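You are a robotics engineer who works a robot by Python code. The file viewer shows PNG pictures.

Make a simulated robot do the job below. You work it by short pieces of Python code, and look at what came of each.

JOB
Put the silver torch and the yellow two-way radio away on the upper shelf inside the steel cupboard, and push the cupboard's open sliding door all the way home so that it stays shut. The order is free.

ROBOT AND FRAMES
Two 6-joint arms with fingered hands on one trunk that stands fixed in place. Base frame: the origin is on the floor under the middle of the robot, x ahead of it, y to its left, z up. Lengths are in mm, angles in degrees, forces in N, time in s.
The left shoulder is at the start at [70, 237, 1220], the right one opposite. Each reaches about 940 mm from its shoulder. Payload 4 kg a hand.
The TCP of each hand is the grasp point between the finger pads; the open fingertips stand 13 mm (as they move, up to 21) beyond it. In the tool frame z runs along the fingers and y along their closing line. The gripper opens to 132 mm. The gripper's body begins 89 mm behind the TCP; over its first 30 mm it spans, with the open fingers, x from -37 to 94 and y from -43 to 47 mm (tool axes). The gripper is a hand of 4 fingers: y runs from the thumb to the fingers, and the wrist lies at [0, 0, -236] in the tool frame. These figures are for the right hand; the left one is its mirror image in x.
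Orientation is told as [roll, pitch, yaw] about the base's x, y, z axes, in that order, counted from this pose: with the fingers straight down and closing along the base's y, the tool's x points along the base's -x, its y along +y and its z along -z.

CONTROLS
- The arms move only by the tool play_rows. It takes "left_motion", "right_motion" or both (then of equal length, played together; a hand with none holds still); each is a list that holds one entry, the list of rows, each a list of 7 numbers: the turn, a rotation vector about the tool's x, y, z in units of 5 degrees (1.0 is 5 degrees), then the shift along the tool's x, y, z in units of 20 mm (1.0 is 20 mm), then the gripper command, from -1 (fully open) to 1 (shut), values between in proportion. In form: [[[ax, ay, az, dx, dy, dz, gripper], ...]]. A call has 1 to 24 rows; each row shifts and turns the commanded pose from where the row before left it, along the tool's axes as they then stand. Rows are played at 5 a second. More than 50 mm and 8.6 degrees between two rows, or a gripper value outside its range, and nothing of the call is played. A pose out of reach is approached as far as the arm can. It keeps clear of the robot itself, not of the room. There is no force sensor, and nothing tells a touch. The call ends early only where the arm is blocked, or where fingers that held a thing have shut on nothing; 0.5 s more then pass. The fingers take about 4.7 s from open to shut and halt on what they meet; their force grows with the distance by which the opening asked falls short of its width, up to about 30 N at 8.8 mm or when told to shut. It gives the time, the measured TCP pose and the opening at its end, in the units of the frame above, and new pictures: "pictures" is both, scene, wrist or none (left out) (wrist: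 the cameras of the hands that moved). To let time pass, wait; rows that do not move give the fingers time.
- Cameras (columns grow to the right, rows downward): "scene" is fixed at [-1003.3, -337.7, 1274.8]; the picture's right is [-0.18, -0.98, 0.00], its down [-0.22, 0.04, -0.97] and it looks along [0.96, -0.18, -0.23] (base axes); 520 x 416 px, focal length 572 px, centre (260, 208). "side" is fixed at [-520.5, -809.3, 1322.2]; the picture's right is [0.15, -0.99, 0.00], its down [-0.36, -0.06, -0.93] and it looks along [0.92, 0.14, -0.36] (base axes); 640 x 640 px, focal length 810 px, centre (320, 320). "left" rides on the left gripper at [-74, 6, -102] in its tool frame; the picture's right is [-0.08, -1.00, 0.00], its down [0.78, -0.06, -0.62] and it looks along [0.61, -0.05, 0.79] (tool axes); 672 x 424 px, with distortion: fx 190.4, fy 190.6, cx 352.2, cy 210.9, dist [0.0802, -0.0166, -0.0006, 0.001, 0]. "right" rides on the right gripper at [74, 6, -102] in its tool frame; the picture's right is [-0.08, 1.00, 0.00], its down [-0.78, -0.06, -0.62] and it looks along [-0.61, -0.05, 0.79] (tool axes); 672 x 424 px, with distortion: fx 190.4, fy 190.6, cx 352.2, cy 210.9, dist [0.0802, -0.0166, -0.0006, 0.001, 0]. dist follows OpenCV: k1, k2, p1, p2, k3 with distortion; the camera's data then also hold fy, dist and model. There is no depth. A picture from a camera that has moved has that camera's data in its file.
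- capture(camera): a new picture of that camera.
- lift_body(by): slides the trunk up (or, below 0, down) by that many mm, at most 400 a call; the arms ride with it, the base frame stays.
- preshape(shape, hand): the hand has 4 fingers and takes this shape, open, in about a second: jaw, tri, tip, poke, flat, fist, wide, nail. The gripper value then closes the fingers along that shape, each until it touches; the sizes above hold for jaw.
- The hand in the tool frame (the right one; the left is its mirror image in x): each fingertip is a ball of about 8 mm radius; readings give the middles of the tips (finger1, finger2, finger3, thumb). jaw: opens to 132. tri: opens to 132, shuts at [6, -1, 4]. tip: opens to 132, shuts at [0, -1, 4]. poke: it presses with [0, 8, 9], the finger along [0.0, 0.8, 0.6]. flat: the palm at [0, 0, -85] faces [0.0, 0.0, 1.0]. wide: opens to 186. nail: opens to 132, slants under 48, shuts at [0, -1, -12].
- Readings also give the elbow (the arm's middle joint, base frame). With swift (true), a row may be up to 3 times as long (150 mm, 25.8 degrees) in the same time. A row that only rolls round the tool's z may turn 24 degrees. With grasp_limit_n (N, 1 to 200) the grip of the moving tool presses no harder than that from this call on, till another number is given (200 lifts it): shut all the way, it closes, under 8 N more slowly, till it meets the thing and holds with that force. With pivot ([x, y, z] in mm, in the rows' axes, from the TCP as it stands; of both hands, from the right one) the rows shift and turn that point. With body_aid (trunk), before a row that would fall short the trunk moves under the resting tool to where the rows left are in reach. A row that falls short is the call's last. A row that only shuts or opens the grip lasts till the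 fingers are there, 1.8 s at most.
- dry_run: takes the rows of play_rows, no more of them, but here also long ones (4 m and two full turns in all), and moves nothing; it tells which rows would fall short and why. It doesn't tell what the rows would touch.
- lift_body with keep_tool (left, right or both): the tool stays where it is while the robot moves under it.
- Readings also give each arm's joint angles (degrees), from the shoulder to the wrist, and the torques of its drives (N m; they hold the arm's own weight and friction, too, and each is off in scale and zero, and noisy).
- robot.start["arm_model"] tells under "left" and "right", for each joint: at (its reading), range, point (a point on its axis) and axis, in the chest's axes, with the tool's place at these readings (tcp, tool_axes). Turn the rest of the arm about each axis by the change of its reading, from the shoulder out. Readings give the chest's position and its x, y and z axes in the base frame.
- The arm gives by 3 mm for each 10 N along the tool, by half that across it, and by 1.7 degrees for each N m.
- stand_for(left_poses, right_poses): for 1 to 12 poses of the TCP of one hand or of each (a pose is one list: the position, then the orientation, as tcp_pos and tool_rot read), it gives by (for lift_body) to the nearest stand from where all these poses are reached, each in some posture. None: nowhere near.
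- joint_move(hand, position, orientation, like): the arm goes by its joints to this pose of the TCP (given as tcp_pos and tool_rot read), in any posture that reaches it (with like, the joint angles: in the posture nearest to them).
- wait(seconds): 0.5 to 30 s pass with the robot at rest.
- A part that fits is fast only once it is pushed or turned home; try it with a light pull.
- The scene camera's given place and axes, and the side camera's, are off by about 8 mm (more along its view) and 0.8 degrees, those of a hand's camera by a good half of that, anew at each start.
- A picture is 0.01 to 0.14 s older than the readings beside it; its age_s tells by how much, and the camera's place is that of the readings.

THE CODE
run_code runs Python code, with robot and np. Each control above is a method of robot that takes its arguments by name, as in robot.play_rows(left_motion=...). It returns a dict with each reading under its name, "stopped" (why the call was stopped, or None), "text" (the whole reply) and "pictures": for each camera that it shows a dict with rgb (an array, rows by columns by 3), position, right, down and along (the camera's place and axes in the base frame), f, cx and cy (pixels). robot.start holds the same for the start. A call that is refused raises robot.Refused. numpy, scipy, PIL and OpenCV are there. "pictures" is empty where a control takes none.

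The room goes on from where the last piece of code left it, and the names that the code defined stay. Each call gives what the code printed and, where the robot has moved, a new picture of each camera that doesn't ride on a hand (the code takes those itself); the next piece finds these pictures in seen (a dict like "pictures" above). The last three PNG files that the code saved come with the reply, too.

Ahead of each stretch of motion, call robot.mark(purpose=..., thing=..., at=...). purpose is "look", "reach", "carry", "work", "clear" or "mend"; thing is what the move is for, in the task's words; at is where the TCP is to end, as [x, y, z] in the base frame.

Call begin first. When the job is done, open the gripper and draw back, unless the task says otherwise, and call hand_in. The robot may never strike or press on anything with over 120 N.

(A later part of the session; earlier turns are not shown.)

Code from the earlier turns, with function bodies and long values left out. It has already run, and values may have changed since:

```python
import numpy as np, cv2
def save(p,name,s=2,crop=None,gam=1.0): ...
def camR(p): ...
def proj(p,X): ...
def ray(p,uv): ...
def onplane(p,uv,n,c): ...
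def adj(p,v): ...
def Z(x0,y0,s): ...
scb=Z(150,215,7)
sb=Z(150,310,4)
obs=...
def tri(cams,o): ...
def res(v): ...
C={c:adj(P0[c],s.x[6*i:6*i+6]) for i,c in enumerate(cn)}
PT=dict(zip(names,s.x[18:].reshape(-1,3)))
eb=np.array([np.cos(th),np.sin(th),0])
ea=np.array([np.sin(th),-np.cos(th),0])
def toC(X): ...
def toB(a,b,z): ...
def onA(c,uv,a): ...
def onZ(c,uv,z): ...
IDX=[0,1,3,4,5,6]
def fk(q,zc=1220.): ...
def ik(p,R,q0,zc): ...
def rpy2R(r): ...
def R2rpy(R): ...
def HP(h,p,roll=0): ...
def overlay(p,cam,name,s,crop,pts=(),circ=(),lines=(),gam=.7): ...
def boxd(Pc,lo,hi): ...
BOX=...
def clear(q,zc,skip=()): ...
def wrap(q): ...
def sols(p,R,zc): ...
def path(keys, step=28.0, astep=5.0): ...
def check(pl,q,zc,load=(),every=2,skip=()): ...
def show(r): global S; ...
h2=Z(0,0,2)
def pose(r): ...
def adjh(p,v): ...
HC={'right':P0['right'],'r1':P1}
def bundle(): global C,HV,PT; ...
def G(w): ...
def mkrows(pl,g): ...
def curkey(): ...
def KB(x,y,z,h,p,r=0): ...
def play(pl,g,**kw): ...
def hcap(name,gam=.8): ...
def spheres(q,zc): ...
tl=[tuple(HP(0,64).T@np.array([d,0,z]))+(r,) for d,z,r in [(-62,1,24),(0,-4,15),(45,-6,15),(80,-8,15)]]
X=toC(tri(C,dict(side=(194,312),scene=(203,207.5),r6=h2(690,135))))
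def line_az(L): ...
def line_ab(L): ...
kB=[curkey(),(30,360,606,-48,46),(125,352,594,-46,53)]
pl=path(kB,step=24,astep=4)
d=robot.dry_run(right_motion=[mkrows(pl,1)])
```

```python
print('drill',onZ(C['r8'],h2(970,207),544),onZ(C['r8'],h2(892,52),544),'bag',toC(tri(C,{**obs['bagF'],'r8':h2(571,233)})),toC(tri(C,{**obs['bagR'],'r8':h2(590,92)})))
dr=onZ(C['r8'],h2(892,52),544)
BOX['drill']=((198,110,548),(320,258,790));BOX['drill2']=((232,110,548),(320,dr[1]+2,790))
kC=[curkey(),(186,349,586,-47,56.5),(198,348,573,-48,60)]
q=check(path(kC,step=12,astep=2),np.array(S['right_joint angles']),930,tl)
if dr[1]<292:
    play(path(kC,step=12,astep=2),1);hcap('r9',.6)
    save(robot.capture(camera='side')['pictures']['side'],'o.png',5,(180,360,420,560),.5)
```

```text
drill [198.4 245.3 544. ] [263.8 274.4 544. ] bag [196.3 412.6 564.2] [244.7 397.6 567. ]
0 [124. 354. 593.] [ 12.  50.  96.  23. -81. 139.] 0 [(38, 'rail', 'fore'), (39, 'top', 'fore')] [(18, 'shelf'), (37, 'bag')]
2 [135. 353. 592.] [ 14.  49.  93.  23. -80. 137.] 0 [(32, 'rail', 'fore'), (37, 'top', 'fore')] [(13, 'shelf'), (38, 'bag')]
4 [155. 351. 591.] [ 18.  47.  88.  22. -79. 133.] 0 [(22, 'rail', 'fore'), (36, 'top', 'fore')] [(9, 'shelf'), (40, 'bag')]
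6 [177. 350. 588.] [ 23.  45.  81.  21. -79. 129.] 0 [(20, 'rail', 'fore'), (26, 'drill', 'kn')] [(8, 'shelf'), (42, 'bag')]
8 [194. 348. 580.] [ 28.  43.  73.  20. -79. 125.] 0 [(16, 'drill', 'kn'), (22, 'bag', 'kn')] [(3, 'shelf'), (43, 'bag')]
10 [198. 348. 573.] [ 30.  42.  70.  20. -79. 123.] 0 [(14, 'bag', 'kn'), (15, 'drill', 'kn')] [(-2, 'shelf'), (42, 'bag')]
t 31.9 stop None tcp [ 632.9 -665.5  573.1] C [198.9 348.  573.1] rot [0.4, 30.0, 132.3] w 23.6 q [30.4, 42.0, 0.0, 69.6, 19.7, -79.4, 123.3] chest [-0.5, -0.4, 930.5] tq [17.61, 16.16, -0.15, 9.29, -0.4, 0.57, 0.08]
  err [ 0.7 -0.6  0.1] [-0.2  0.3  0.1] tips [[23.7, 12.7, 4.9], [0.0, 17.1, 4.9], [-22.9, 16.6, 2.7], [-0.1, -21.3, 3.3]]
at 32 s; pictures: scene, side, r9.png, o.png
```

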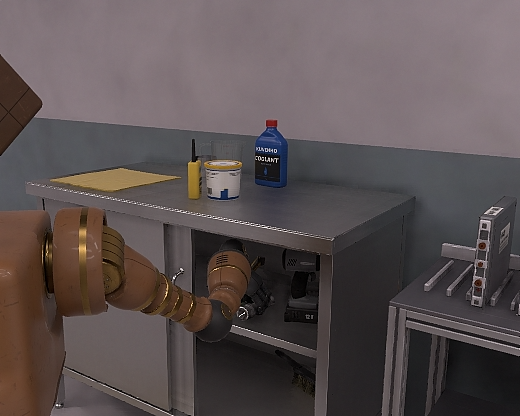

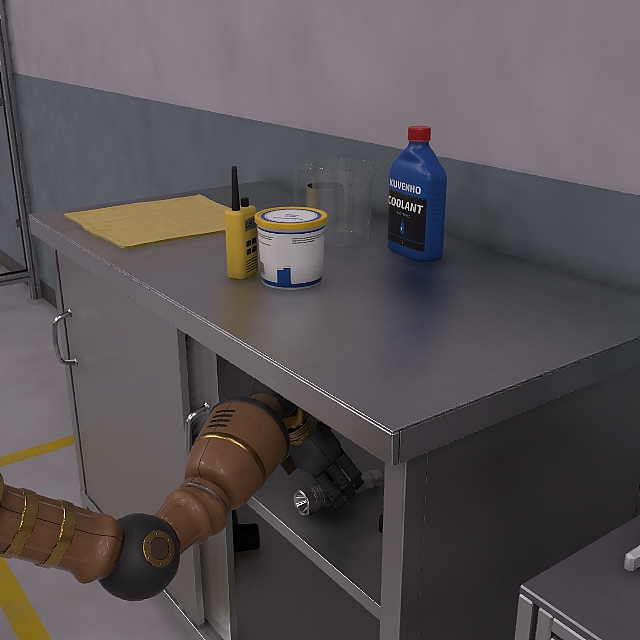

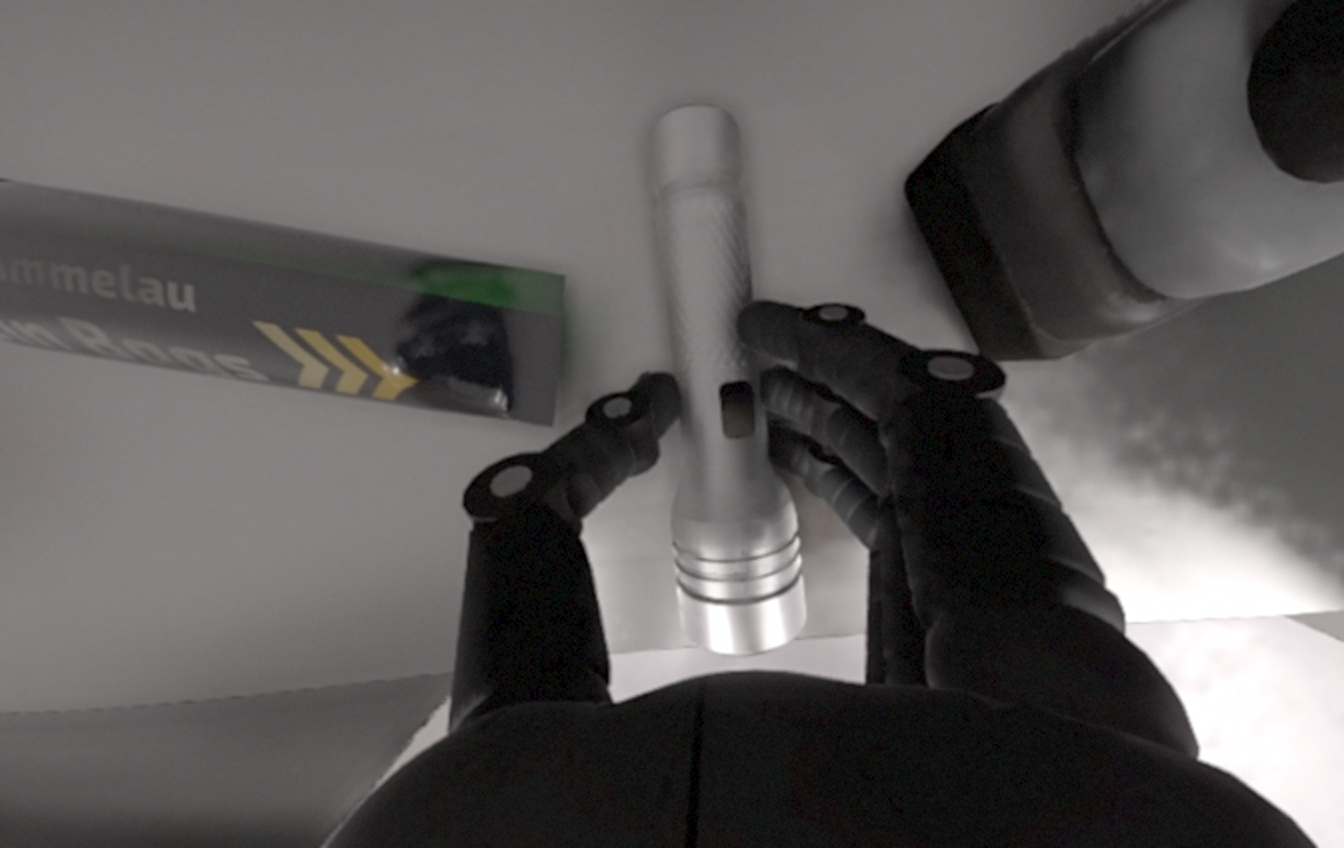

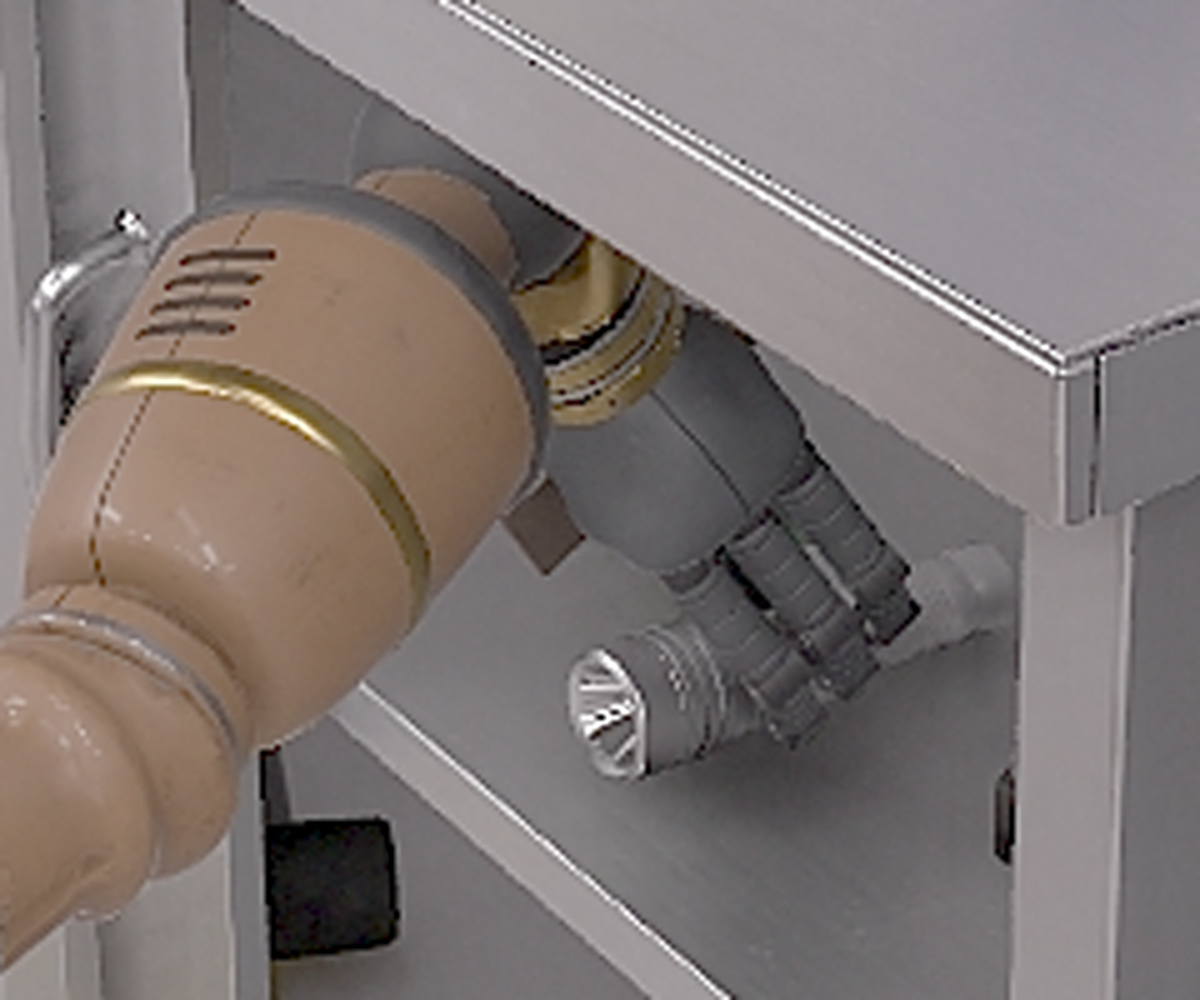

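```python
print(toC(tri(C,dict(r8=h2(892,52),r9=h2(906,186)))))
p,R=pose(S)
play([(p,R),(p-[0,0,1.8],R),(p-[0,0,3.0],R)],1)
robot.mark(purpose='clear',thing='silver torch',at=toB(-70,385,680).tolist())
p=pose(S);play([p,p,p],[G(32),G(48)]);hcap('r10',.6)
save(robot.capture(camera='side')['pictures']['side'],'o.png',5,(180,360,420,560),.5)
```

```text
[267.  273.4 539.7]
t 32.5 stop None tcp [ 633.1 -666.3  571.4] C [199.6 347.6 571.4] rot [0.4, 30.1, 132.3] w 23.6 q [30.2, 42.0, 0.0, 69.4, 19.7, -79.1, 123.3] chest [-0.4, -0.5, 930.5] tq [17.77, 15.33, -0.21, 9.12, -0.45, 0.65, 0.11]
  err [ 0.2 -0.8  1.3] [-0.1 -0.1 -0. ] tips [[23.7, 12.7, 4.9], [0.0, 17.1, 4.9], [-22.9, 16.6, 2.7], [-0.1, -21.3, 3.3]]
t 34.1 stop None tcp [ 632.8 -665.5  572.2] C [198.8 348.  572.2] rot [0.4, 30.0, 132.3] w 48.2 q [30.2, 42.0, 0.0, 69.5, 19.7, -79.2, 123.3] chest [-0.7, -0.3, 930.5] tq [16.73, 14.77, -0.17, 8.18, -0.3, 0.41, 0.06]
  err [-0.3  0.8  0.8] [0.1 0.1 0. ] tips [[23.4, 32.4, 4.9], [0.2, 30.8, 3.7], [-22.5, 32.4, 5.2], [-0.2, -34.0, 3.0]]
at 34 s; pictures: scene, side, r10.png, o.png
```

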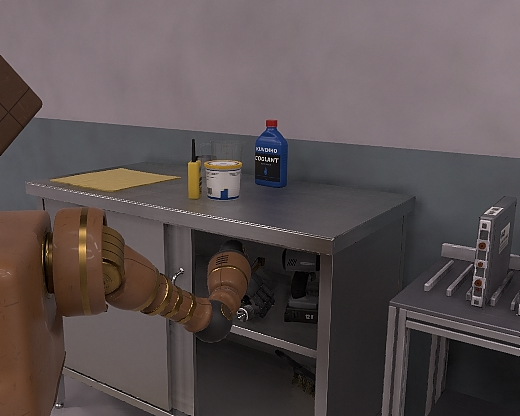

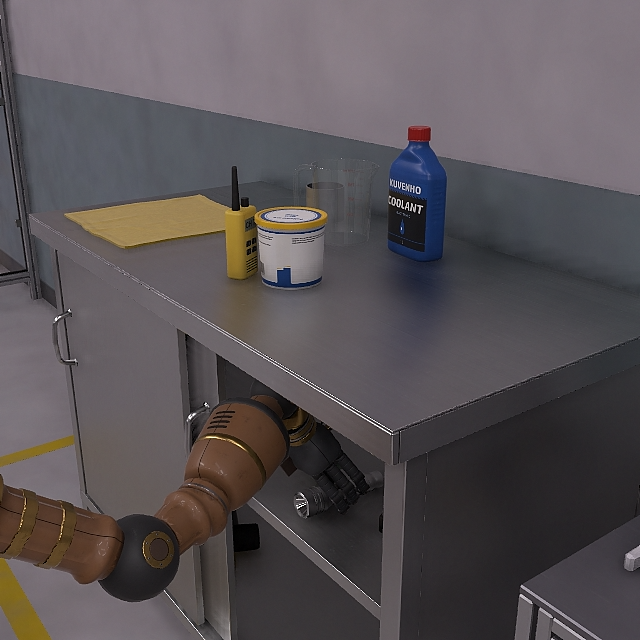

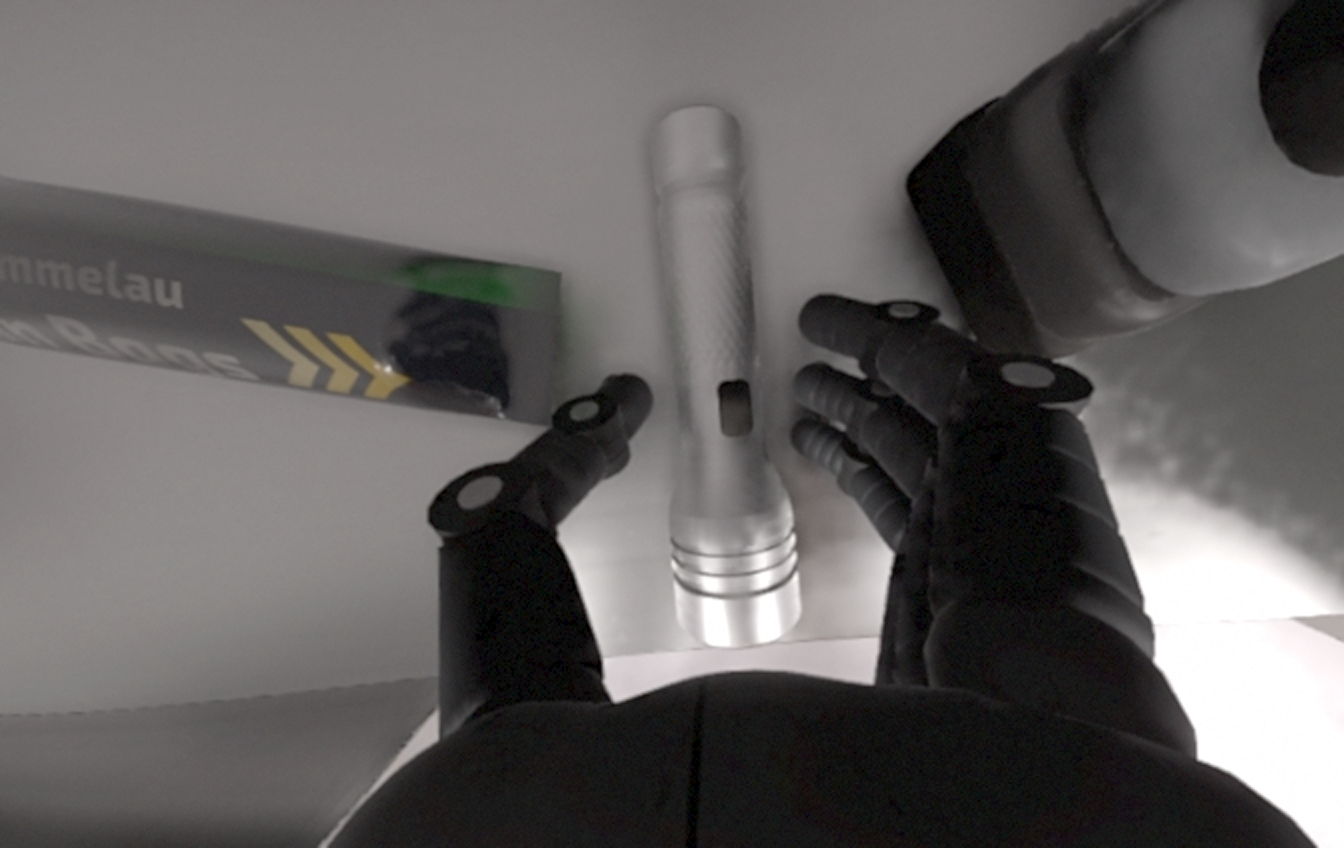

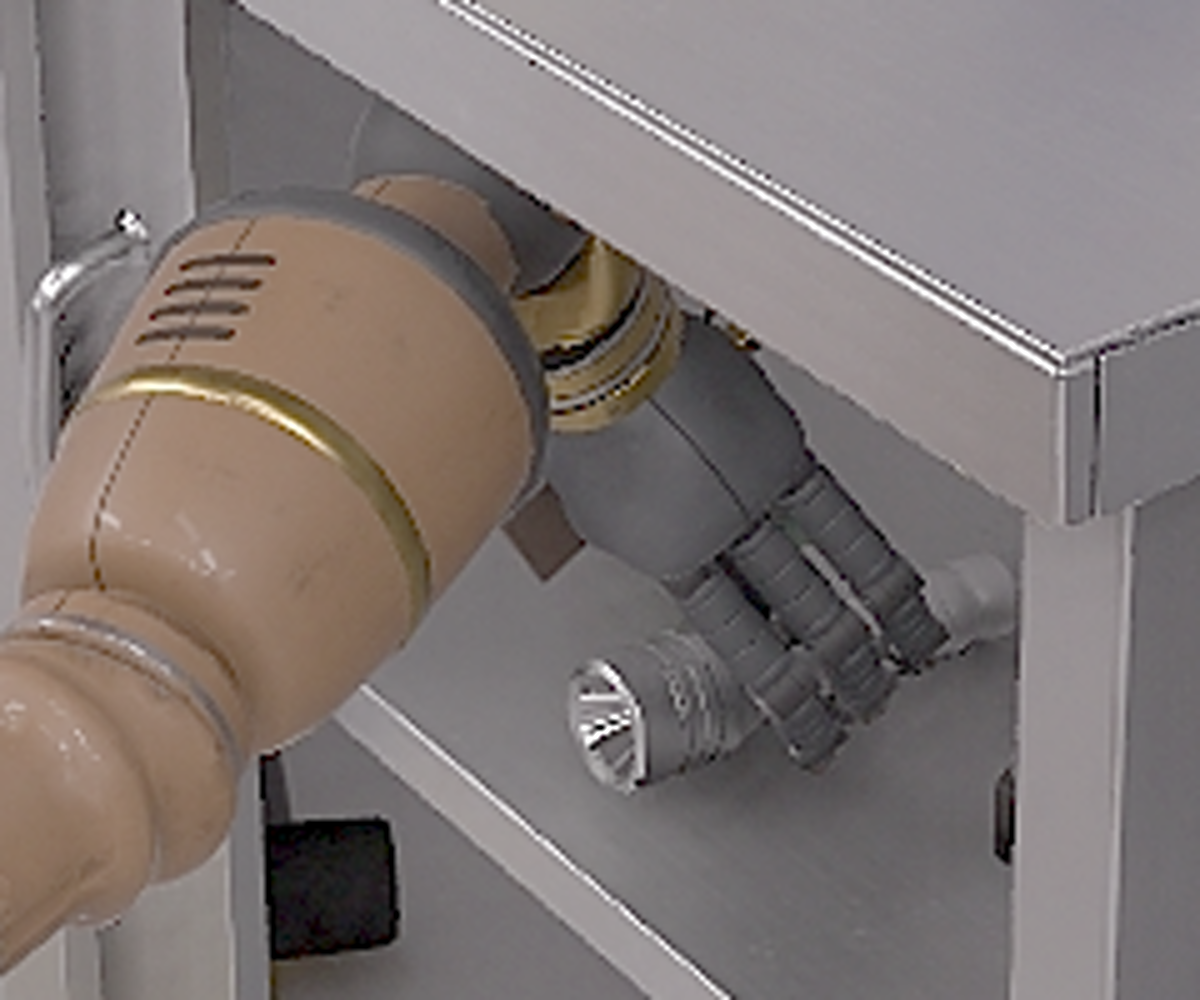

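```python
kD=[curkey(),(185,349,603,-47,49),(110,358,635,-43,38),(-70,400,720,-20,25)]
q=check(path(kD),np.array(S['right_joint angles']),930)
tub1=np.array([717,-573.5]);tub0=np.array([663.2,-604.3])
def hd(h): return np.array([np.cos(np.radians(h)),np.sin(np.radians(h))])
for zc in (1100,):
    print('zc',zc)
    kE=[(-70,400,720+zc-930,-20,25),(-25,385,975,0,22),KB(*(tub1-105*hd(35)),975,35,22)]
    q1=check(path(kE),q,zc)
    print('tub');q1=check(path([kE[-1],KB(*tub1,958,35,22)]),q1,zc,skip=['tub'])
    q1=check(path([KB(*tub1,958,35,22),KB(*tub0,958,-8,22)]),q1,zc,skip=['tub'])
    print('radio');q1=check(path([KB(*tub0,958,-8,22),KB(575,-580,968,-10,22),KB(620,-460,975,-17,20),KB(738,-487,972,-17,20)]),q1,zc,skip=['tub','radio'],every=3)
    print('carry');q1=check(path([KB(738,-487,972,-17,20),(120,540,1005,-18,20),(-65,440,985,-25,20),(-75,380,800,-40,20),(-20,290,660,-58,20),(155,200,635,-65,20)]),q1,zc,skip=['tub','radio'],every=3)
    for h0,h1 in [(-45,-45),(-45,-70)]:
        print('door');q2=check(path([(155,200,635,-65,20),(-40,350,640,-50,10),(19,531,630,h0,10)]),q1,zc,every=10)
        check(path([(19,531,630,h0,10),(19,85,630,h1,10)]),q2,zc,every=4)
```

```text
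0 [199. 348. 572.] [ 31.  42.  69.  20. -79. 123.] 0 [(13, 'bag', 'kn'), (15, 'drill', 'kn')] 
2 [196. 348. 586.] [ 26.  43.  75.  19. -78. 127.] 0 [(17, 'drill', 'kn'), (23, 'rail', 'fore')] 
4 [173. 350. 612.] [ 16.  48.  90.  16. -74. 136.] 0 [(26, 'rail', 'fore'), (35, 'drill', 'kn')] 
6 [122. 356. 630.] [  4.  53. 105.  13. -74. 147.] 0 [(55, 'door', 'kn'), (59, 'top', 'fore')] 
8 [ 73. 364. 652.] [ -6.  62. 117.  11. -73. 159.] 0 [(43, 'rail', 'cam'), (52, 'door', 'kn')] 
10 [ 24. 374. 674.] [-21.  82. 128.   8. -70. 182.] 0 [(46, 'top', 'cam'), (53, 'rail', 'cam')] 
12 [-24. 387. 697.] [-27.  90. 137.   2. -73. 192.] 15 [(73, 'top', 'cam'), (96, 'rail', 'cam')] 
14 [-62. 397. 716.] [-28.  90. 143.  -1. -75. 190.] 26 [(107, 'top', 'cam'), (124, 'rail', 'kn')] 
15 [-70. 400. 720.] [-28.  90. 144.  -2. -76. 190.] 28 [(115, 'top', 'cam'), (126, 'rail', 'kn')] 
zc 1100
0 [-70. 400. 890.] [-28.  90. 144.  -2. -76. 190.] 28 [(63, 'top', 'kn'), (107, 'rail', 'kn')] 
2 [-64. 396. 915.] [-23.  90. 145.   2. -74. 186.] 49 [(67, 'top', 'kn'), (107, 'rail', 'kn')] 
4 [-45. 390. 960.] [-13.  90. 142.  12. -69. 175.] 88 [(60, 'top', 'kn'), (109, 'rail', 'kn')] 
6 [-17. 384. 975.] [ -5.  90. 131.  26. -53. 160.] 117 [(55, 'top', 'kn'), (99, 'rail', 'kn')] 
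8 [ 22. 379. 975.] [ -2.  90. 102.  94. -28.  87.] 120 [(-12, 'tub', 'kn'), (57, 'top', 'kn')] 
10 [ 73. 374. 975.] [ -5.  90.  82. 148. -39.  26.] 73 [(39, 'tub', 'kn'), (48, 'top', 'kn')] 
12 [125. 371. 975.] [ -6.  90.  75. 156. -47.  14.] 17 [(53, 'top', 'kn'), (68, 'tub', 'kn')] 
14 [166. 369. 975.] [-39. 112.  61. 205. -58. -15.] 0 [(55, 'top', 'kn'), (68, 'tub', 'kn')] 
15 [175. 369. 975.] [-45. 115.  56. 212. -63. -17.] 0 [(55, 'top', 'kn'), (65, 'tub', 'kn')] 
tub
0 [175. 369. 975.] [-45. 115.  56. 212. -63. -17.] 0 [(55, 'top', 'kn'), (114, 'rail', 'hand')] 
2 [180. 396. 971.] [-50. 119.  55. 218. -62. -19.] 0 [(51, 'top', 'kn'), (113, 'rail', 'hand')] 
4 [189. 446. 962.] [-57. 126.  53. 229. -62. -21.] 0 [(42, 'top', 'kn'), (81, 'radio', 'kn')] 
6 [193. 473. 958.] [-61. 130.  50. 234. -62. -21.] 0 [(38, 'top', 'kn'), (55, 'radio', 'kn')] 
0 [193. 473. 958.] [-61. 130.  50. 234. -62. -21.] 0 [(38, 'top', 'kn'), (55, 'radio', 'kn')] 
2 [191. 466. 958.] [-54. 127.  59. 231. -53. -23.] 0 [(38, 'top', 'kn'), (55, 'radio', 'kn')] 
4 [188. 453. 958.] [-43. 121.  72. 229. -36. -25.] 0 [(38, 'top', 'kn'), (56, 'radio', 'kn')] 
6 [184. 439. 958.] [-33. 114.  83. 229. -19. -29.] 0 [(38, 'top', 'kn'), (57, 'radio', 'kn')] 
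8 [181. 426. 958.] [-25. 107.  91. 282.  -3. -86.] 0 [(38, 'top', 'kn'), (58, 'radio', 'kn')] 
10 [178. 415. 958.] [ -19.  102.   97.  379.  -12. -184.] 0 [(38, 'top', 'kn'), (59, 'radio', 'kn')] 
11 [177. 413. 958.] [ -19.  102.   98.  380.  -15. -185.] 0 [(38, 'top', 'kn'), (59, 'radio', 'kn')] 
radio
0 [177. 413. 958.] [ -19.  102.   98.  380.  -15. -185.] 0 [(38, 'top', 'kn'), (79, 'rail', 'hand')] 
3 [135. 380. 963.] [  -7.   90.  102.  397.  -28. -214.] 44 [(40, 'top', 'kn'), (83, 'rail', 'hand')] 
6 [ 70. 397. 972.] [  -7.   90.  120.  381.  -49. -194.] 53 [(49, 'top', 'kn'), (89, 'rail', 'kn')] 
9 [ 45. 475. 975.] [   6.   65.  126.  378.  -64. -215.] 0 [(53, 'top', 'kn'), (93, 'rail', 'kn')] 
12 [ 96. 532. 974.] [  23.   39.  113.  373.  -68. -241.] 0 [(51, 'top', 'hand'), (92, 'rail', 'kn')] 
15 [147. 549. 972.] [  30.   35.  101.  373.  -63. -248.] 0 [(49, 'top', 'hand'), (89, 'rail', 'hand')] 
carry
0 [147. 549. 972.] [  30.   35.  101.  373.  -63. -248.] 0 [(49, 'top', 'hand'), (89, 'rail', 'hand')] 
3 [ 110.  536. 1005.] [  29.   37.  110.  372.  -71. -244.] 0 [(82, 'top', 'hand'), (124, 'rail', 'kn')] 
6 [  33.  503. 1001.] [  19.   44.  127.  371.  -79. -232.] 0 [(80, 'top', 'kn'), (120, 'rail', 'kn')] 
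9 [-40. 464. 993.] [   7.   58.  142.  370.  -86. -214.] 0 [(89, 'top', 'kn'), (139, 'rail', 'kn')] 
12 [-70. 419. 944.] [ -11.   70.  148.  360.  -87. -192.] 0 [(89, 'top', 'kn'), (133, 'rail', 'kn')] 
15 [-74. 399. 863.] [ -19.   44.  143.  340.  -80. -206.] 0 [(77, 'top', 'kn'), (113, 'rail', 'kn')] 
18 [-74. 373. 784.] [ -24.   29.  134.  326.  -71. -205.] 0 [(94, 'top', 'kn'), (118, 'rail', 'kn')] 
21 [-56. 335. 711.] [ -24.   25.  122.  317.  -67. -195.] 0 [(115, 'top', 'cam'), (142, 'rail', 'cam')] 
24 [-16. 286. 658.] [ -21.   28.  109.  316.  -67. -184.] 0 [(106, 'top', 'cam'), (120, 'rail', 'cam')] 
27 [ 53. 243. 642.] [ -15.   35.   96.  322.  -64. -178.] 0 [(82, 'rail', 'cam'), (86, 'top', 'cam')] 
30 [128. 210. 635.] [  -7.   39.   82.  325.  -57. -177.] 0 [(69, 'shelf', 'kn'), (74, 'drill', 'kn')] 
32 [155. 200. 635.] [  -3.   39.   76.  326.  -53. -177.] 0 [(45, 'drill', 'kn'), (65, 'shelf', 'kn')] 
door
0 [155. 200. 635.] [  -3.   39.   76.  326.  -53. -177.] 0 [(45, 'drill', 'kn'), (65, 'shelf', 'kn')] 
10 [-37. 329. 640.] [ -21.   17.  102.  292.  -54. -175.] 0 [(137, 'handle', 'kn'), (141, 'door', 'kn')] 
19 [ 19. 531. 630.] [   6.    1.   77.  278.  -44. -179.] 0 [(41, 'door2', 'kn'), (48, 'handle', 'kn')] 
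0 [ 19. 531. 630.] [   6.    1.   77.  278.  -44. -179.] 0 [(41, 'door2', 'kn'), (48, 'handle', 'kn')] 
4 [ 19. 448. 630.] [  -4.    9.   87.  286.  -44. -180.] 0 [(22, 'handle', 'kn'), (63, 'door', 'kn')] 
8 [ 19. 336. 630.] [ -17.   23.   94.  294.  -46. -172.] 0 [(102, 'door', 'kn'), (114, 'handle', 'kn')] 
12 [ 19. 224. 630.] [ -30.   39.   95.  297.  -49. -154.] 0 [(111, 'post', 'kn'), (116, 'shelf', 'kn')] 
16 [ 19. 114. 630.] [ -44.   52.   91.  296.  -52. -132.] 0 [(32, 'post', 'kn'), (39, 'wall', 'kn')] 
18 [ 19.  85. 630.] [ -47.   55.   89.  294.  -53. -126.] 0 [(31, 'post', 'kn'), (31, 'wall', 'kn')] 
door
0 [155. 200. 635.] [  -3.   39.   76.  326.  -53. -177.] 0 [(45, 'drill', 'kn'), (65, 'shelf', 'kn')] 
10 [-37. 329. 640.] [ -21.   17.  102.  292.  -54. -175.] 0 [(137, 'handle', 'kn'), (141, 'door', 'kn')] 
19 [ 19. 531. 630.] [   6.    1.   77.  278.  -44. -179.] 0 [(41, 'door2', 'kn'), (48, 'handle', 'kn')] 
0 [ 19. 531. 630.] [   6.    1.   77.  278.  -44. -179.] 0 [(41, 'door2', 'kn'), (48, 'handle', 'kn')] 
4 [ 19. 448. 630.] [  -2.    7.   85.  284.  -48. -179.] 0 [(16, 'handle', 'kn'), (58, 'door', 'kn')] 
8 [ 19. 336. 630.] [ -11.   18.   91.  293.  -55. -175.] 0 [(89, 'door', 'kn'), (105, 'handle', 'kn')] 
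12 [ 19. 224. 630.] [ -20.   30.   94.  302.  -62. -166.] 0 [(112, 'shelf', 'kn'), (129, 'top', 'cam')] 
16 [ 19. 114. 630.] [ -30.   42.   92.  311.  -68. -154.] 0 [(58, 'post', 'kn'), (67, 'wall', 'kn')] 
18 [ 19.  85. 630.] [ -32.   45.   91.  313.  -69. -150.] 0 [(54, 'post', 'kn'), (57, 'wall', 'kn')]
at 34 s; pictures: none, as the robot has not moved
```

```python
def hspheres(w):
    t=w/2+8
    return [(x,y,z,r) for x in (23,-23) for y,z,r in [(t,5,10),((t+64)/2+4,-14,11),(66,-38,13)]]+[(0,-t-2,4,10),(0,-(t+68)/2-2,-15,12),(0,-70,-40,14)]
def tubclear(pl,c,w):
    hs=np.array(hspheres(w));return [round(min(np.linalg.norm((p+R@h[:3])[:2]-c)-h[3]-(58 if (p+R@h[:3])[2]+h[3]*.5>993 else 53) for h in hs)) for p,R in pl]
BOX['radio']=((116,519,900),(178,579,1088))
kD=[curkey(),(185,349,603,-47,49),(110,368,632,-47,39),(-55,440,690,-46,30)]
q=check(path(kD),np.array(S['right_joint angles']),930,hspheres(100))
for zc in (1170,):
    print('zc',zc)
    kE=[(-55,440,690+zc-930,-46,30),(-15,452,965,-42,29),KB(*(tub1-118*hd(-22)),966,-24,28),KB(*(tub1-68*hd(5)),958,5,27),KB(*(tub1-45*hd(30)),953,30,26)]
    pl=path(kE);q1=check(pl,q,zc,hspheres(132),skip=['tub']);print(tubclear(pl,tub1,132))
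    print('tub');pl=path([kE[-1],KB(*(tub1-3*hd(30)),947,30,26)]);q1=check(pl,q1,zc,hspheres(132),skip=['tub']);print(tubclear(pl,tub1,132))
    q1=check(path([KB(*tub1,947,30,26),KB(*tub0,947,-13,26)]),q1,zc,skip=['tub'])
    print('radio');pl=path([KB(*tub0,947,-13,26),KB(605,-575,955,-24,26),KB(590,-500,968,-25,23),KB(650,-462,972,-17,20),KB(738,-487,972,-17,20)]);q1=check(pl,q1,zc,skip=['tub','radio'],every=2);print(tubclear(pl,tub0,132),tubclear(pl,tub0,70))
    print('carry');q1=check(path([KB(738,-487,972,-17,20),(125,545,1000,-19,20),(-50,530,985,-33,20),(-70,450,850,-45,20),(-20,290,660,-58,20),(155,200,635,-62,20)]),q1,zc,skip=['tub','radio'],every=3)
```

```text
0 [199. 348. 572.] [ 31.  42.  69.  20. -79. 123.] 0 [(13, 'bag', 'kn'), (15, 'drill', 'kn')] [(-9, 'bag'), (-1, 'shelf')]
2 [196. 348. 585.] [ 27.  43.  75.  19. -77. 126.] 0 [(16, 'drill', 'kn'), (23, 'rail', 'fore')] [(-6, 'bag'), (10, 'shelf')]
4 [175. 351. 610.] [ 18.  47.  88.  16. -75. 135.] 0 [(24, 'rail', 'fore'), (34, 'drill', 'kn')] [(18, 'bag'), (22, 'drill')]
6 [127. 363. 626.] [  9.  48. 102.  10. -78. 145.] 0 [(49, 'door', 'kn'), (54, 'top', 'fore')] [(45, 'door'), (48, 'shelf')]
8 [ 79. 378. 643.] [  4.  46. 113.   3. -83. 149.] 0 [(30, 'door', 'kn'), (50, 'rail', 'cam')] [(25, 'door'), (61, 'handle')]
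10 [ 33. 397. 660.] [  3.  40. 122.  -5. -88. 147.] 0 [(46, 'door', 'kn'), (48, 'handle', 'kn')] [(26, 'door'), (43, 'handle')]
12 [-12. 418. 676.] [  3.  30. 129. -16. -92. 139.] 0 [(57, 'handle', 'kn'), (66, 'top', 'cam')] [(40, 'handle'), (54, 'door')]
14 [-47. 436. 687.] [  3.  18. 133. -26. -93. 130.] 0 [(83, 'handle', 'kn'), (91, 'top', 'cam')] [(52, 'handle'), (89, 'door')]
15 [-55. 440. 690.] [  3.  15. 134. -28. -93. 128.] 0 [(90, 'handle', 'kn'), (97, 'top', 'cam')] [(58, 'handle'), (97, 'door')]
zc 1170
0 [-55. 440. 930.] [  3.  15. 134. -28. -93. 128.] 0 [(89, 'top', 'kn'), (135, 'rail', 'kn')] [(48, 'top'), (95, 'rail')]
2 [-37. 448. 951.] [  7.  18. 133. -24. -95. 127.] 0 [(82, 'top', 'kn'), (130, 'rail', 'kn')] [(42, 'top'), (90, 'rail')]
4 [ 11. 448. 965.] [  9.  34. 128.  -7. -90. 134.] 0 [(56, 'top', 'kn'), (105, 'rail', 'kn')] [(33, 'top'), (75, 'rail')]
6 [ 63. 432. 966.] [  3.  57. 122.  12. -73. 145.] 0 [(51, 'top', 'kn'), (91, 'rail', 'kn')] [(33, 'top'), (61, 'radio')]
8 [ 99. 425. 966.] [ -4.  73. 114.  23. -52. 150.] 0 [(50, 'top', 'kn'), (79, 'radio', 'kn')] [(33, 'top'), (43, 'radio')]
10 [123. 422. 963.] [-11.  84. 107.  32. -31. 148.] 0 [(47, 'top', 'kn'), (75, 'radio', 'kn')] [(30, 'top'), (38, 'radio')]
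12 [142. 421. 959.] [ -7.  80.  98.  63. -22. 109.] 0 [(43, 'top', 'kn'), (77, 'radio', 'kn')] [(26, 'top'), (40, 'radio')]
14 [158. 421. 957.] [  4.  71.  87.  94. -32.  65.] 0 [(40, 'top', 'kn'), (83, 'radio', 'kn')] [(24, 'top'), (45, 'radio')]
16 [171. 424. 955.] [ 16.  63.  74. 102. -49.  42.] 0 [(38, 'top', 'kn'), (89, 'radio', 'kn')] [(22, 'top'), (51, 'radio')]
18 [180. 428. 953.] [ 28.  57.  62. 102. -62.  29.] 0 [(36, 'top', 'kn'), (94, 'radio', 'kn')] [(20, 'top'), (56, 'radio')]
19 [182. 429. 953.] [ 30.  56.  59. 101. -66.  27.] 0 [(36, 'top', 'kn'), (95, 'radio', 'kn')] [(20, 'top'), (57, 'radio')]
[184, 179, 170, 149, 122, 99, 81, 67, 55, 47, 40, 35, 31, 28, 25, 23, 21, 19, 18, 17]
tub
0 [182. 429. 953.] [ 30.  56.  59. 101. -66.  27.] 0 [(36, 'top', 'kn'), (95, 'radio', 'kn')] [(20, 'top'), (57, 'radio')]
2 [187. 449. 950.] [ 34.  53.  57.  97. -66.  27.] 0 [(33, 'top', 'kn'), (74, 'radio', 'kn')] [(17, 'top'), (37, 'radio')]
4 [193. 470. 947.] [ 38.  50.  54.  93. -67.  27.] 0 [(30, 'top', 'kn'), (54, 'radio', 'kn')] [(14, 'top'), (16, 'radio')]
[17, 14, 11, 9, 5]
0 [193. 473. 947.] [ 38.  49.  54.  92. -67.  27.] 0 [(30, 'top', 'kn'), (51, 'radio', 'kn')] 
2 [191. 466. 947.] [ 32.  52.  62.  93. -60.  34.] 0 [(30, 'top', 'kn'), (52, 'radio', 'kn')] 
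4 [188. 453. 947.] [ 22.  56.  73.  89. -48.  49.] 0 [(30, 'top', 'kn'), (53, 'radio', 'kn')] 
6 [184. 439. 947.] [ 14.  61.  83.  78. -38.  70.] 0 [(30, 'top', 'kn'), (54, 'radio', 'kn')] 
8 [181. 426. 947.] [  8.  64.  90.  57. -34.  97.] 0 [(30, 'top', 'kn'), (55, 'radio', 'kn')] 
10 [178. 415. 947.] [  5.  64.  95.  41. -37. 117.] 0 [(30, 'top', 'kn'), (56, 'radio', 'kn')] 
11 [177. 413. 947.] [  5.  64.  96.  38. -38. 120.] 0 [(30, 'top', 'kn'), (57, 'radio', 'kn')] 
radio
0 [177. 413. 947.] [  5.  64.  96.  38. -38. 120.] 0 [(30, 'top', 'kn'), (76, 'rail', 'hand')] 
2 [159. 400. 949.] [ -1.  70. 102.  27. -40. 139.] 0 [(32, 'top', 'kn'), (78, 'rail', 'hand')] 
4 [110. 393. 956.] [-18.  90. 114.  13. -47. 179.] 0 [(39, 'top', 'kn'), (79, 'rail', 'kn')] 
6 [ 63. 417. 965.] [-11.  76. 123.  10. -59. 167.] 0 [(46, 'top', 'kn'), (86, 'rail', 'kn')] 
8 [ 55. 466. 971.] [  1.  53. 122.   7. -63. 142.] 0 [(50, 'top', 'kn'), (90, 'rail', 'kn')] 
10 [ 76. 515. 972.] [ 10.  41. 115.   8. -59. 126.] 0 [(50, 'top', 'kn'), (90, 'rail', 'kn')] 
12 [121. 541. 972.] [ 19.  34. 104.   8. -56. 117.] 0 [(49, 'top', 'hand'), (90, 'rail', 'hand')] 
14 [147. 549. 972.] [ 23.  33.  98.   9. -54. 114.] 0 [(49, 'top', 'hand'), (89, 'rail', 'hand')] 
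[4, 9, 12, 19, 25, 29, 34, 32, 13, 4, 2, -1, -3, -2, -2] [-20, -19, -17, -9, 4, 16, 29, 35, 27, 28, 24, 15, 4, -1, -2]
carry
0 [147. 549. 972.] [ 23.  33.  98.   9. -54. 114.] 0 [(49, 'top', 'hand'), (89, 'rail', 'hand')] 
3 [ 107.  543. 1000.] [ 21.  32. 108.   4. -64. 118.] 0 [(77, 'top', 'hand'), (118, 'rail', 'kn')] 
6 [ 24. 539. 996.] [ 15.  21. 122. -11. -75. 119.] 0 [(74, 'top', 'kn'), (117, 'rail', 'kn')] 
9 [-53. 527. 980.] [  8.  -0. 131. -33. -76. 112.] 0 [(98, 'top', 'kn'), (147, 'rail', 'kn')] 
12 [-67. 486. 909.] [ -3.  -1. 130. -42. -68. 124.] 0 [(87, 'top', 'kn'), (129, 'rail', 'kn')] 
15 [-70. 442. 838.] [-12.   4. 125. -47. -64. 140.] 0 [(86, 'top', 'kn'), (116, 'rail', 'kn')] 
18 [-62. 394. 770.] [-17.  10. 117. -51. -62. 156.] 0 [(98, 'top', 'kn'), (119, 'rail', 'kn')] 
21 [-46. 344. 705.] [-19.  15. 107. -54. -60. 171.] 0 [(107, 'top', 'cam'), (127, 'handle', 'kn')] 
24 [-16. 284. 658.] [-19.  22.  96. -53. -58. 184.] 0 [(106, 'top', 'cam'), (120, 'rail', 'cam')] 
27 [ 52. 239. 642.] [-13.  29.  83. -49. -54. 189.] 0 [(83, 'rail', 'cam'), (86, 'top', 'cam')] 
30 [128. 209. 635.] [ -3.  33.  67. -47. -45. 192.] 0 [(68, 'shelf', 'kn'), (75, 'rail', 'cam')] 
32 [155. 200. 635.] [  1.  34.  61. -48. -42. 193.] 0 [(49, 'drill', 'kn'), (65, 'shelf', 'kn')]
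at 34 s; pictures: none, as the robot has not moved
```

```python
def intool(name,uv,x):
    c=C[name];p0=HC[name]
    Mt=np.array([[-0.0775,0.997,0],[-0.7846,-0.0607,-0.617],[-0.6151,-0.0483,0.7869]]).T
    Rt=camR(p0)@Mt.T;pt=p0['position']-Rt@np.array([74,6,-102.])
    o=Rt.T@(c['position']-pt);d=Rt.T@ray(c,uv);return o+d*(x-o[0])/d[0]
print('w51',intool('r2',h2(1038,376),34),intool('r2',h2(1105,392),34),intool('r2',h2(912,312),33),intool('r2',h2(476,494),12),intool('r2',h2(426,513),12),intool('r2',h2(580,411),11))
print('w132',intool('r1',h2(1080,382),34),intool('r1',h2(1155,402),34),intool('r1',h2(1026,306),33),intool('r1',h2(475,494),12),intool('r1',h2(481,416),11))
print('w24',intool('r5',h2(953,368),34),intool('r5',h2(836,314),33),intool('r5',h2(510,481),12),intool('r5',h2(620,408),11))
q0=np.array([0,30,0,90,-20,-55,150.])
for zc in (1100,1020,950):
    for k in [(150,200,620,-45,20),(150,200,620,-65,20),(140,245,620,-50,20),(140,245,620,-70,20)]:
        qq,e=ik(toB(*k[:3]),HP(*k[3:]),q0,zc);print(zc,k,qq[IDX].round(),round(e))
    for h in (-45,-70,-90):
      for pt in (10,35):
        qq,e=ik(toB(22,82,630),HP(h,pt),q0,zc);print('   door end',zc,h,pt,qq[IDX].round(),round(e))
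```

```text
w51 [ 34.   49.9 -48.6] [ 34.   55.4 -54. ] [ 33.   43.5 -17.9] [ 12.  -55.1 -47.5] [ 12.  -63.1 -51.9] [ 11.  -41.  -17.3]
w132 [ 34.   54.2 -51.1] [ 34.   59.3 -57. ] [ 33.   65.5 -20.3] [ 12.  -55.3 -47.5] [ 11.  -69.  -16.9]
w24 [ 34.   39.4 -44.4] [ 33.   27.4 -15.3] [ 12.  -49.1 -44.2] [ 11.  -29.7 -17. ]
1100 (150, 200, 620, -45, 20) [-14.  47.  76. -39. -32. 192.] 0
1100 (150, 200, 620, -65, 20) [ -3.  38.  74. -37. -52. 185.] 0
1100 (140, 245, 620, -50, 20) [ -8.  40.  79. -38. -40. 183.] 0
1100 (140, 245, 620, -70, 20) [  3.  31.  73. -42. -59. 182.] 0
   door end 1100 -45 10 [-47.  55.  88. -66. -52. 235.] 0
   door end 1100 -45 35 [-72.  90.  97. -29. -51. 247.] 18
   door end 1100 -70 10 [-32.  45.  91. -47. -68. 210.] 0
   door end 1100 -70 35 [-48.  75. 101.  -2. -63. 217.] 0
   door end 1100 -90 10 [-18.  38.  85. -43. -83. 201.] 0
   door end 1100 -90 35 [-27.  58.  96.   0. -81. 203.] 0
1020 (150, 200, 620, -45, 20) [-24.  62.  90. -24. -42. 194.] 0
1020 (150, 200, 620, -65, 20) [ -8.  48.  88. -24. -62. 180.] 0
1020 (140, 245, 620, -50, 20) [-14.  51.  93. -24. -50. 180.] 0
1020 (140, 245, 620, -70, 20) [  0.  38.  87. -31. -69. 174.] 0
   door end 1020 -45 10 [-76.  90. 101. -41. -80. 252.] 11
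   door end 1020 -45 35 [-68.  90. 101. -25. -60. 240.] 83
   door end 1020 -70 10 [-46.  66. 105. -29. -82. 217.] 0
   door end 1020 -70 35 [-54.  90. 107.   7. -73. 227.] 46
   door end 1020 -90 10 [-25.  51.  99. -30. -94. 200.] 0
   door end 1020 -90 35 [-45.  90. 106.  24. -81. 227.] 9
950 (150, 200, 620, -45, 20) [-43.  90.  98. -15. -53. 219.] 7
950 (150, 200, 620, -65, 20) [-12.  59.  97. -13. -70. 181.] 0
950 (140, 245, 620, -50, 20) [-20.  66. 102. -13. -58. 185.] 0
950 (140, 245, 620, -70, 20) [ -0.  45.  96. -23. -77. 171.] 0
   door end 950 -45 10 [-74.  90. 103. -40. -86. 249.] 64
   door end 950 -45 35 [-61.  90. 106. -17. -69. 230.] 135
   door end 950 -70 10 [-59.  90. 111. -11. -95. 234.] 28
   door end 950 -70 35 [-45.  90. 110.  13. -83. 218.] 87
   door end 950 -90 10 [-62. 109. 109.  24. -99. 250.] 0
   door end 950 -90 35 [-36.  90. 108.  28. -91. 220.] 45
at 34 s; pictures: none, as the robot has not moved
```

```python
def hspheres(w):
    t=w/2+8;I=lambda a:np.interp(w,[24,51,132],a)
    return [(x,y,z,r) for x in (23,-23) for y,z,r in [(t-1,5,10),(I([28,44,66]),-18,11),(I([40,51,56]),-48,13)]]+[(0,-t-1,4,10),(0,-I([30,41,69]),-17,12),(0,-I([49,55,56]),-47,14)]
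_sp=spheres
def spheres(q,zc): return [s for s in _sp(q,zc) if s[0]!='kn']
kD=[curkey(),(185,349,603,-47,49),(110,366,630,-47,39),(-55,435,672,-46,30)]
pl=path(kD,step=26,astep=4.5);g=[G(54)]*7+[-1]*(len(pl)-8)
d=robot.dry_run(right_motion=[mkrows(pl,g)]);print(d['text'])
if 'every row is in reach' in d['text']:
    play(pl,g)
zc=1220;q=np.array(S['right_joint angles']);tubT=tub0+[-2,-7]
kE=[(-55,435,962,-46,30),KB(*(tub1-118*hd(-22)),964,-24,28),KB(*(tub1-68*hd(5)),958,5,27),KB(*(tub1-45*hd(30)),953,30,26)]
pl=path(kE);q1=check(pl,q,zc,hspheres(132),skip=['tub']);print(tubclear(pl,tub1,132))
print('tub');q1=check(path([KB(*tub1,947,30,26),KB(*tubT,947,-13,26)]),q1,zc,skip=['tub'],every=4)
print('radio');pl=path([KB(*tubT,947,-13,26),KB(612,-580,955,-28,26),KB(595,-505,968,-28,24),KB(655,-460,975,-19,22),KB(738,-487,975,-17,22)]);q1=check(pl,q1,zc,skip=['tub','radio'],every=2);print(tubclear(pl,tubT,132),tubclear(pl,tubT,70))
```

```text
every row is in reach
right fingertips at the last pose, as now bent (base frame): [[504.0, -458.0, 687.0], [497.0, -449.0, 668.0], [488.0, -441.0, 648.0], [542.0, -403.0, 668.0]]
t 38.1 stop None tcp [ 518.3 -423.4  669.1] C [-53.3 438.1 669.1] rot [-0.4, 60.1, 133.1] w 130.6 q [0.4, 14.9, 0.0, 132.5, -28.5, -90.0, 130.8] chest [-0.7, -0.2, 930.5] tq [9.96, 5.25, -0.06, 8.04, -0.65, 0.71, 0.01]
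  err [ 3.4  1.  -2.9] [ 0.1 -0.2 -0.6] tips [[22.8, 74.5, 5.0], [0.6, 74.1, 4.7], [-22.8, 74.3, 4.9], [0.2, -75.2, 3.1]]
0 [-55. 435. 962.] [  0.  16. 133. -27. -91. 131.] 0 [(148, 'top', 'hand'), (197, 'rail', 'hand')] [(65, 'top'), (113, 'rail')]
2 [-28. 434. 963.] [  1.  25. 131. -19. -89. 135.] 0 [(128, 'top', 'hand'), (178, 'rail', 'hand')] [(42, 'top'), (92, 'rail')]
4 [ 23. 431. 964.] [  0.  41. 125.  -4. -80. 143.] 0 [(94, 'top', 'hand'), (144, 'rail', 'hand')] [(31, 'top'), (71, 'rail')]
6 [ 73. 427. 964.] [ -2.  55. 117.   9. -63. 146.] 0 [(68, 'top', 'hand'), (117, 'rail', 'hand')] [(31, 'top'), (56, 'radio')]
8 [105. 425. 963.] [ -5.  65. 110.  19. -46. 143.] 0 [(56, 'top', 'hand'), (101, 'rail', 'hand')] [(31, 'top'), (40, 'radio')]
10 [127. 422. 961.] [ -7.  70. 102.  34. -31. 130.] 0 [(54, 'top', 'hand'), (94, 'rail', 'hand')] [(28, 'top'), (37, 'radio')]
12 [144. 421. 959.] [ -4.  69.  94.  66. -25.  94.] 0 [(51, 'top', 'hand'), (91, 'rail', 'hand')] [(26, 'top'), (40, 'radio')]
14 [159. 421. 957.] [  5.  64.  83.  94. -33.  56.] 0 [(48, 'top', 'hand'), (88, 'rail', 'hand')] [(24, 'top'), (46, 'radio')]
16 [172. 424. 955.] [ 16.  59.  70. 103. -48.  35.] 0 [(45, 'top', 'hand'), (91, 'rail', 'hand')] [(22, 'top'), (52, 'radio')]
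18 [180. 428. 953.] [ 26.  54.  58. 103. -61.  23.] 0 [(43, 'top', 'hand'), (99, 'rail', 'hand')] [(20, 'top'), (56, 'radio')]
19 [182. 429. 953.] [ 29.  53.  55. 102. -64.  21.] 0 [(42, 'top', 'hand'), (101, 'rail', 'hand')] [(20, 'top'), (57, 'radio')]
[183, 175, 160, 139, 118, 95, 75, 61, 51, 43, 37, 33, 29, 26, 24, 22, 20, 18, 17, 16]
tub
0 [193. 473. 947.] [ 37.  47.  49.  94. -65.  20.] 0 [(36, 'top', 'hand'), (88, 'radio', 'cam')] 
4 [189. 451. 947.] [ 20.  53.  69.  91. -46.  42.] 0 [(36, 'top', 'hand'), (86, 'rail', 'hand')] 
8 [183. 421. 947.] [  6.  59.  86.  58. -31.  91.] 0 [(36, 'top', 'hand'), (77, 'rail', 'hand')] 
11 [181. 406. 947.] [  3.  60.  92.  35. -33. 117.] 0 [(36, 'top', 'hand'), (76, 'rail', 'hand')] 
radio
0 [181. 406. 947.] [  3.  60.  92.  35. -33. 117.] 0 [(36, 'top', 'hand'), (76, 'rail', 'hand')] 
2 [171. 400. 948.] [  1.  60.  96.  25. -37. 129.] 0 [(37, 'top', 'hand'), (77, 'rail', 'hand')] 
4 [140. 394. 952.] [ -2.  59. 105.  11. -50. 146.] 0 [(42, 'top', 'hand'), (82, 'rail', 'hand')] 
6 [ 90. 405. 961.] [ -7.  61. 115.   6. -58. 154.] 0 [(53, 'top', 'hand'), (102, 'rail', 'hand')] 
8 [ 59. 443. 969.] [ -2.  48. 119.  -0. -64. 145.] 0 [(72, 'top', 'hand'), (122, 'rail', 'hand')] 
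10 [ 65. 495. 975.] [  5.  40. 115.   2. -59. 131.] 0 [(68, 'top', 'hand'), (117, 'rail', 'hand')] 
12 [ 98. 533. 975.] [ 13.  33. 106.   5. -55. 120.] 0 [(57, 'top', 'hand'), (102, 'rail', 'hand')] 
14 [138. 546. 975.] [ 19.  31.  97.   8. -51. 115.] 0 [(56, 'top', 'hand'), (96, 'rail', 'hand')] 
15 [147. 549. 975.] [ 21.  31.  95.   8. -51. 113.] 0 [(56, 'top', 'hand'), (96, 'rail', 'hand')] 
[-6, -3, 1, 9, 14, 20, 24, 31, 24, 13, 10, 12, 9, 10, 11, 12] [-21, -20, -20, -19, -13, -1, 12, 27, 28, 28, 34, 42, 35, 27, 21, 18]
at 38 s; pictures: scene, side
```

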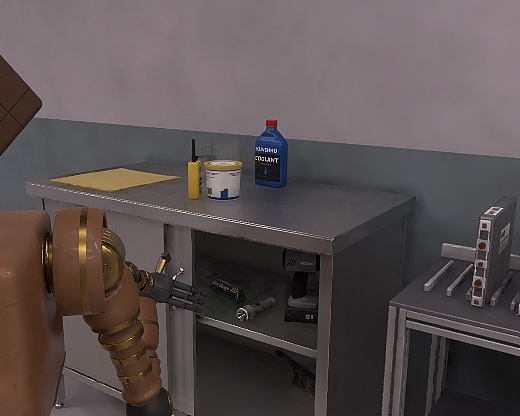

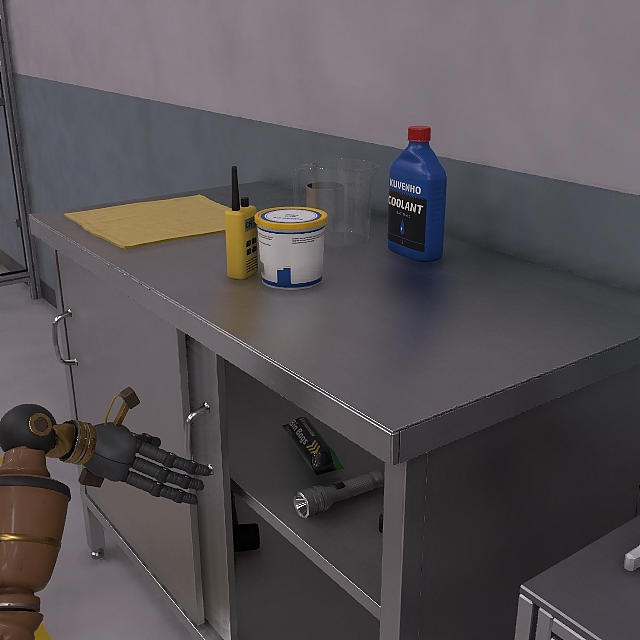

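```python
robot.mark(purpose='mend',thing='white tub shifted by the arm',at=[float(tubT[0]),float(tubT[1]),943.])
r=robot.lift_body(by=290);show(r)
kE=[curkey(),KB(*(tub1-118*hd(-22)),962,-24,27),KB(*(tub1-70*hd(5)),955,5,24),KB(*(tub1-52*hd(30)),948,30,20)]
pl=path(kE,step=28,astep=5);check(pl,np.array(S['right_joint angles']),1220,hspheres(132),skip=['tub'],every=4);print(tubclear(pl,tub1,132))
d=robot.dry_run(right_motion=[mkrows(pl,-1)]);print(d['text'])
if 'every row is in reach' in d['text']:
    play(pl,-1);hcap('r11')
```

```text
t 42.2 stop None tcp [ 516.8 -424.1  959.7] C [-53.9 436.5 959.7] rot [0.1, 60.2, 133.8] w 130.6 q [0.4, 15.1, 0.0, 132.6, -28.5, -90.0, 130.5] chest [1.1, -0.9, 1219.7] tq [9.94, 4.92, -0.11, 7.98, -0.65, 0.77, -0.03]
0 [-54. 437. 960.] [  0.  15. 132. -28. -90. 131.] 0 [(146, 'top', 'hand'), (195, 'rail', 'hand')] [(63, 'top'), (111, 'rail')]
4 [ 25. 431. 962.] [  0.  40. 124.  -5. -79. 143.] 0 [(92, 'top', 'hand'), (141, 'rail', 'hand')] [(29, 'top'), (69, 'rail')]
8 [105. 424. 961.] [ -6.  65. 110.  17. -45. 146.] 0 [(51, 'top', 'hand'), (96, 'rail', 'hand')] [(28, 'top'), (41, 'radio')]
12 [143. 419. 956.] [ -6.  70.  93.  65. -20.  94.] 0 [(42, 'top', 'hand'), (82, 'rail', 'hand')] [(23, 'top'), (42, 'radio')]
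16 [170. 420. 951.] [ 13.  59.  69. 113. -44.  27.] 0 [(31, 'top', 'hand'), (77, 'rail', 'hand')] [(17, 'top'), (56, 'radio')]
19 [180. 422. 948.] [ 26.  53.  53. 112. -62.  13.] 0 [(25, 'top', 'hand'), (85, 'rail', 'hand')] [(15, 'top'), (64, 'radio')]
[182, 174, 159, 138, 116, 93, 75, 61, 51, 44, 39, 34, 31, 28, 26, 24, 23, 21, 21, 20]
every row is in reach
right fingertips at the last pose, as now bent (base frame): [[720.0, -657.0, 967.0], [713.0, -661.0, 946.0], [706.0, -665.0, 924.0], [637.0, -533.0, 947.0]]
t 46.6 stop None tcp [ 670.4 -601.8  945.8] C [180.4 419.6 945.8] rot [-0.1, 70.1, -150.2] w 130.6 q [26.2, 53.3, 0.0, 52.5, 112.4, -62.0, 12.9] chest [-0.4, -0.6, 1219.0] tq [14.35, 19.42, -0.33, 7.25, 0.74, 0.22, -0.01]
  err [-1.6 -2.3 -2.2] [ 0.1 -0.1 -0.1] tips [[22.8, 74.5, 5.0], [0.6, 74.1, 4.7], [-22.8, 74.3, 4.9], [0.2, -75.2, 3.1]]
at 47 s; pictures: scene, side, r11.png
```

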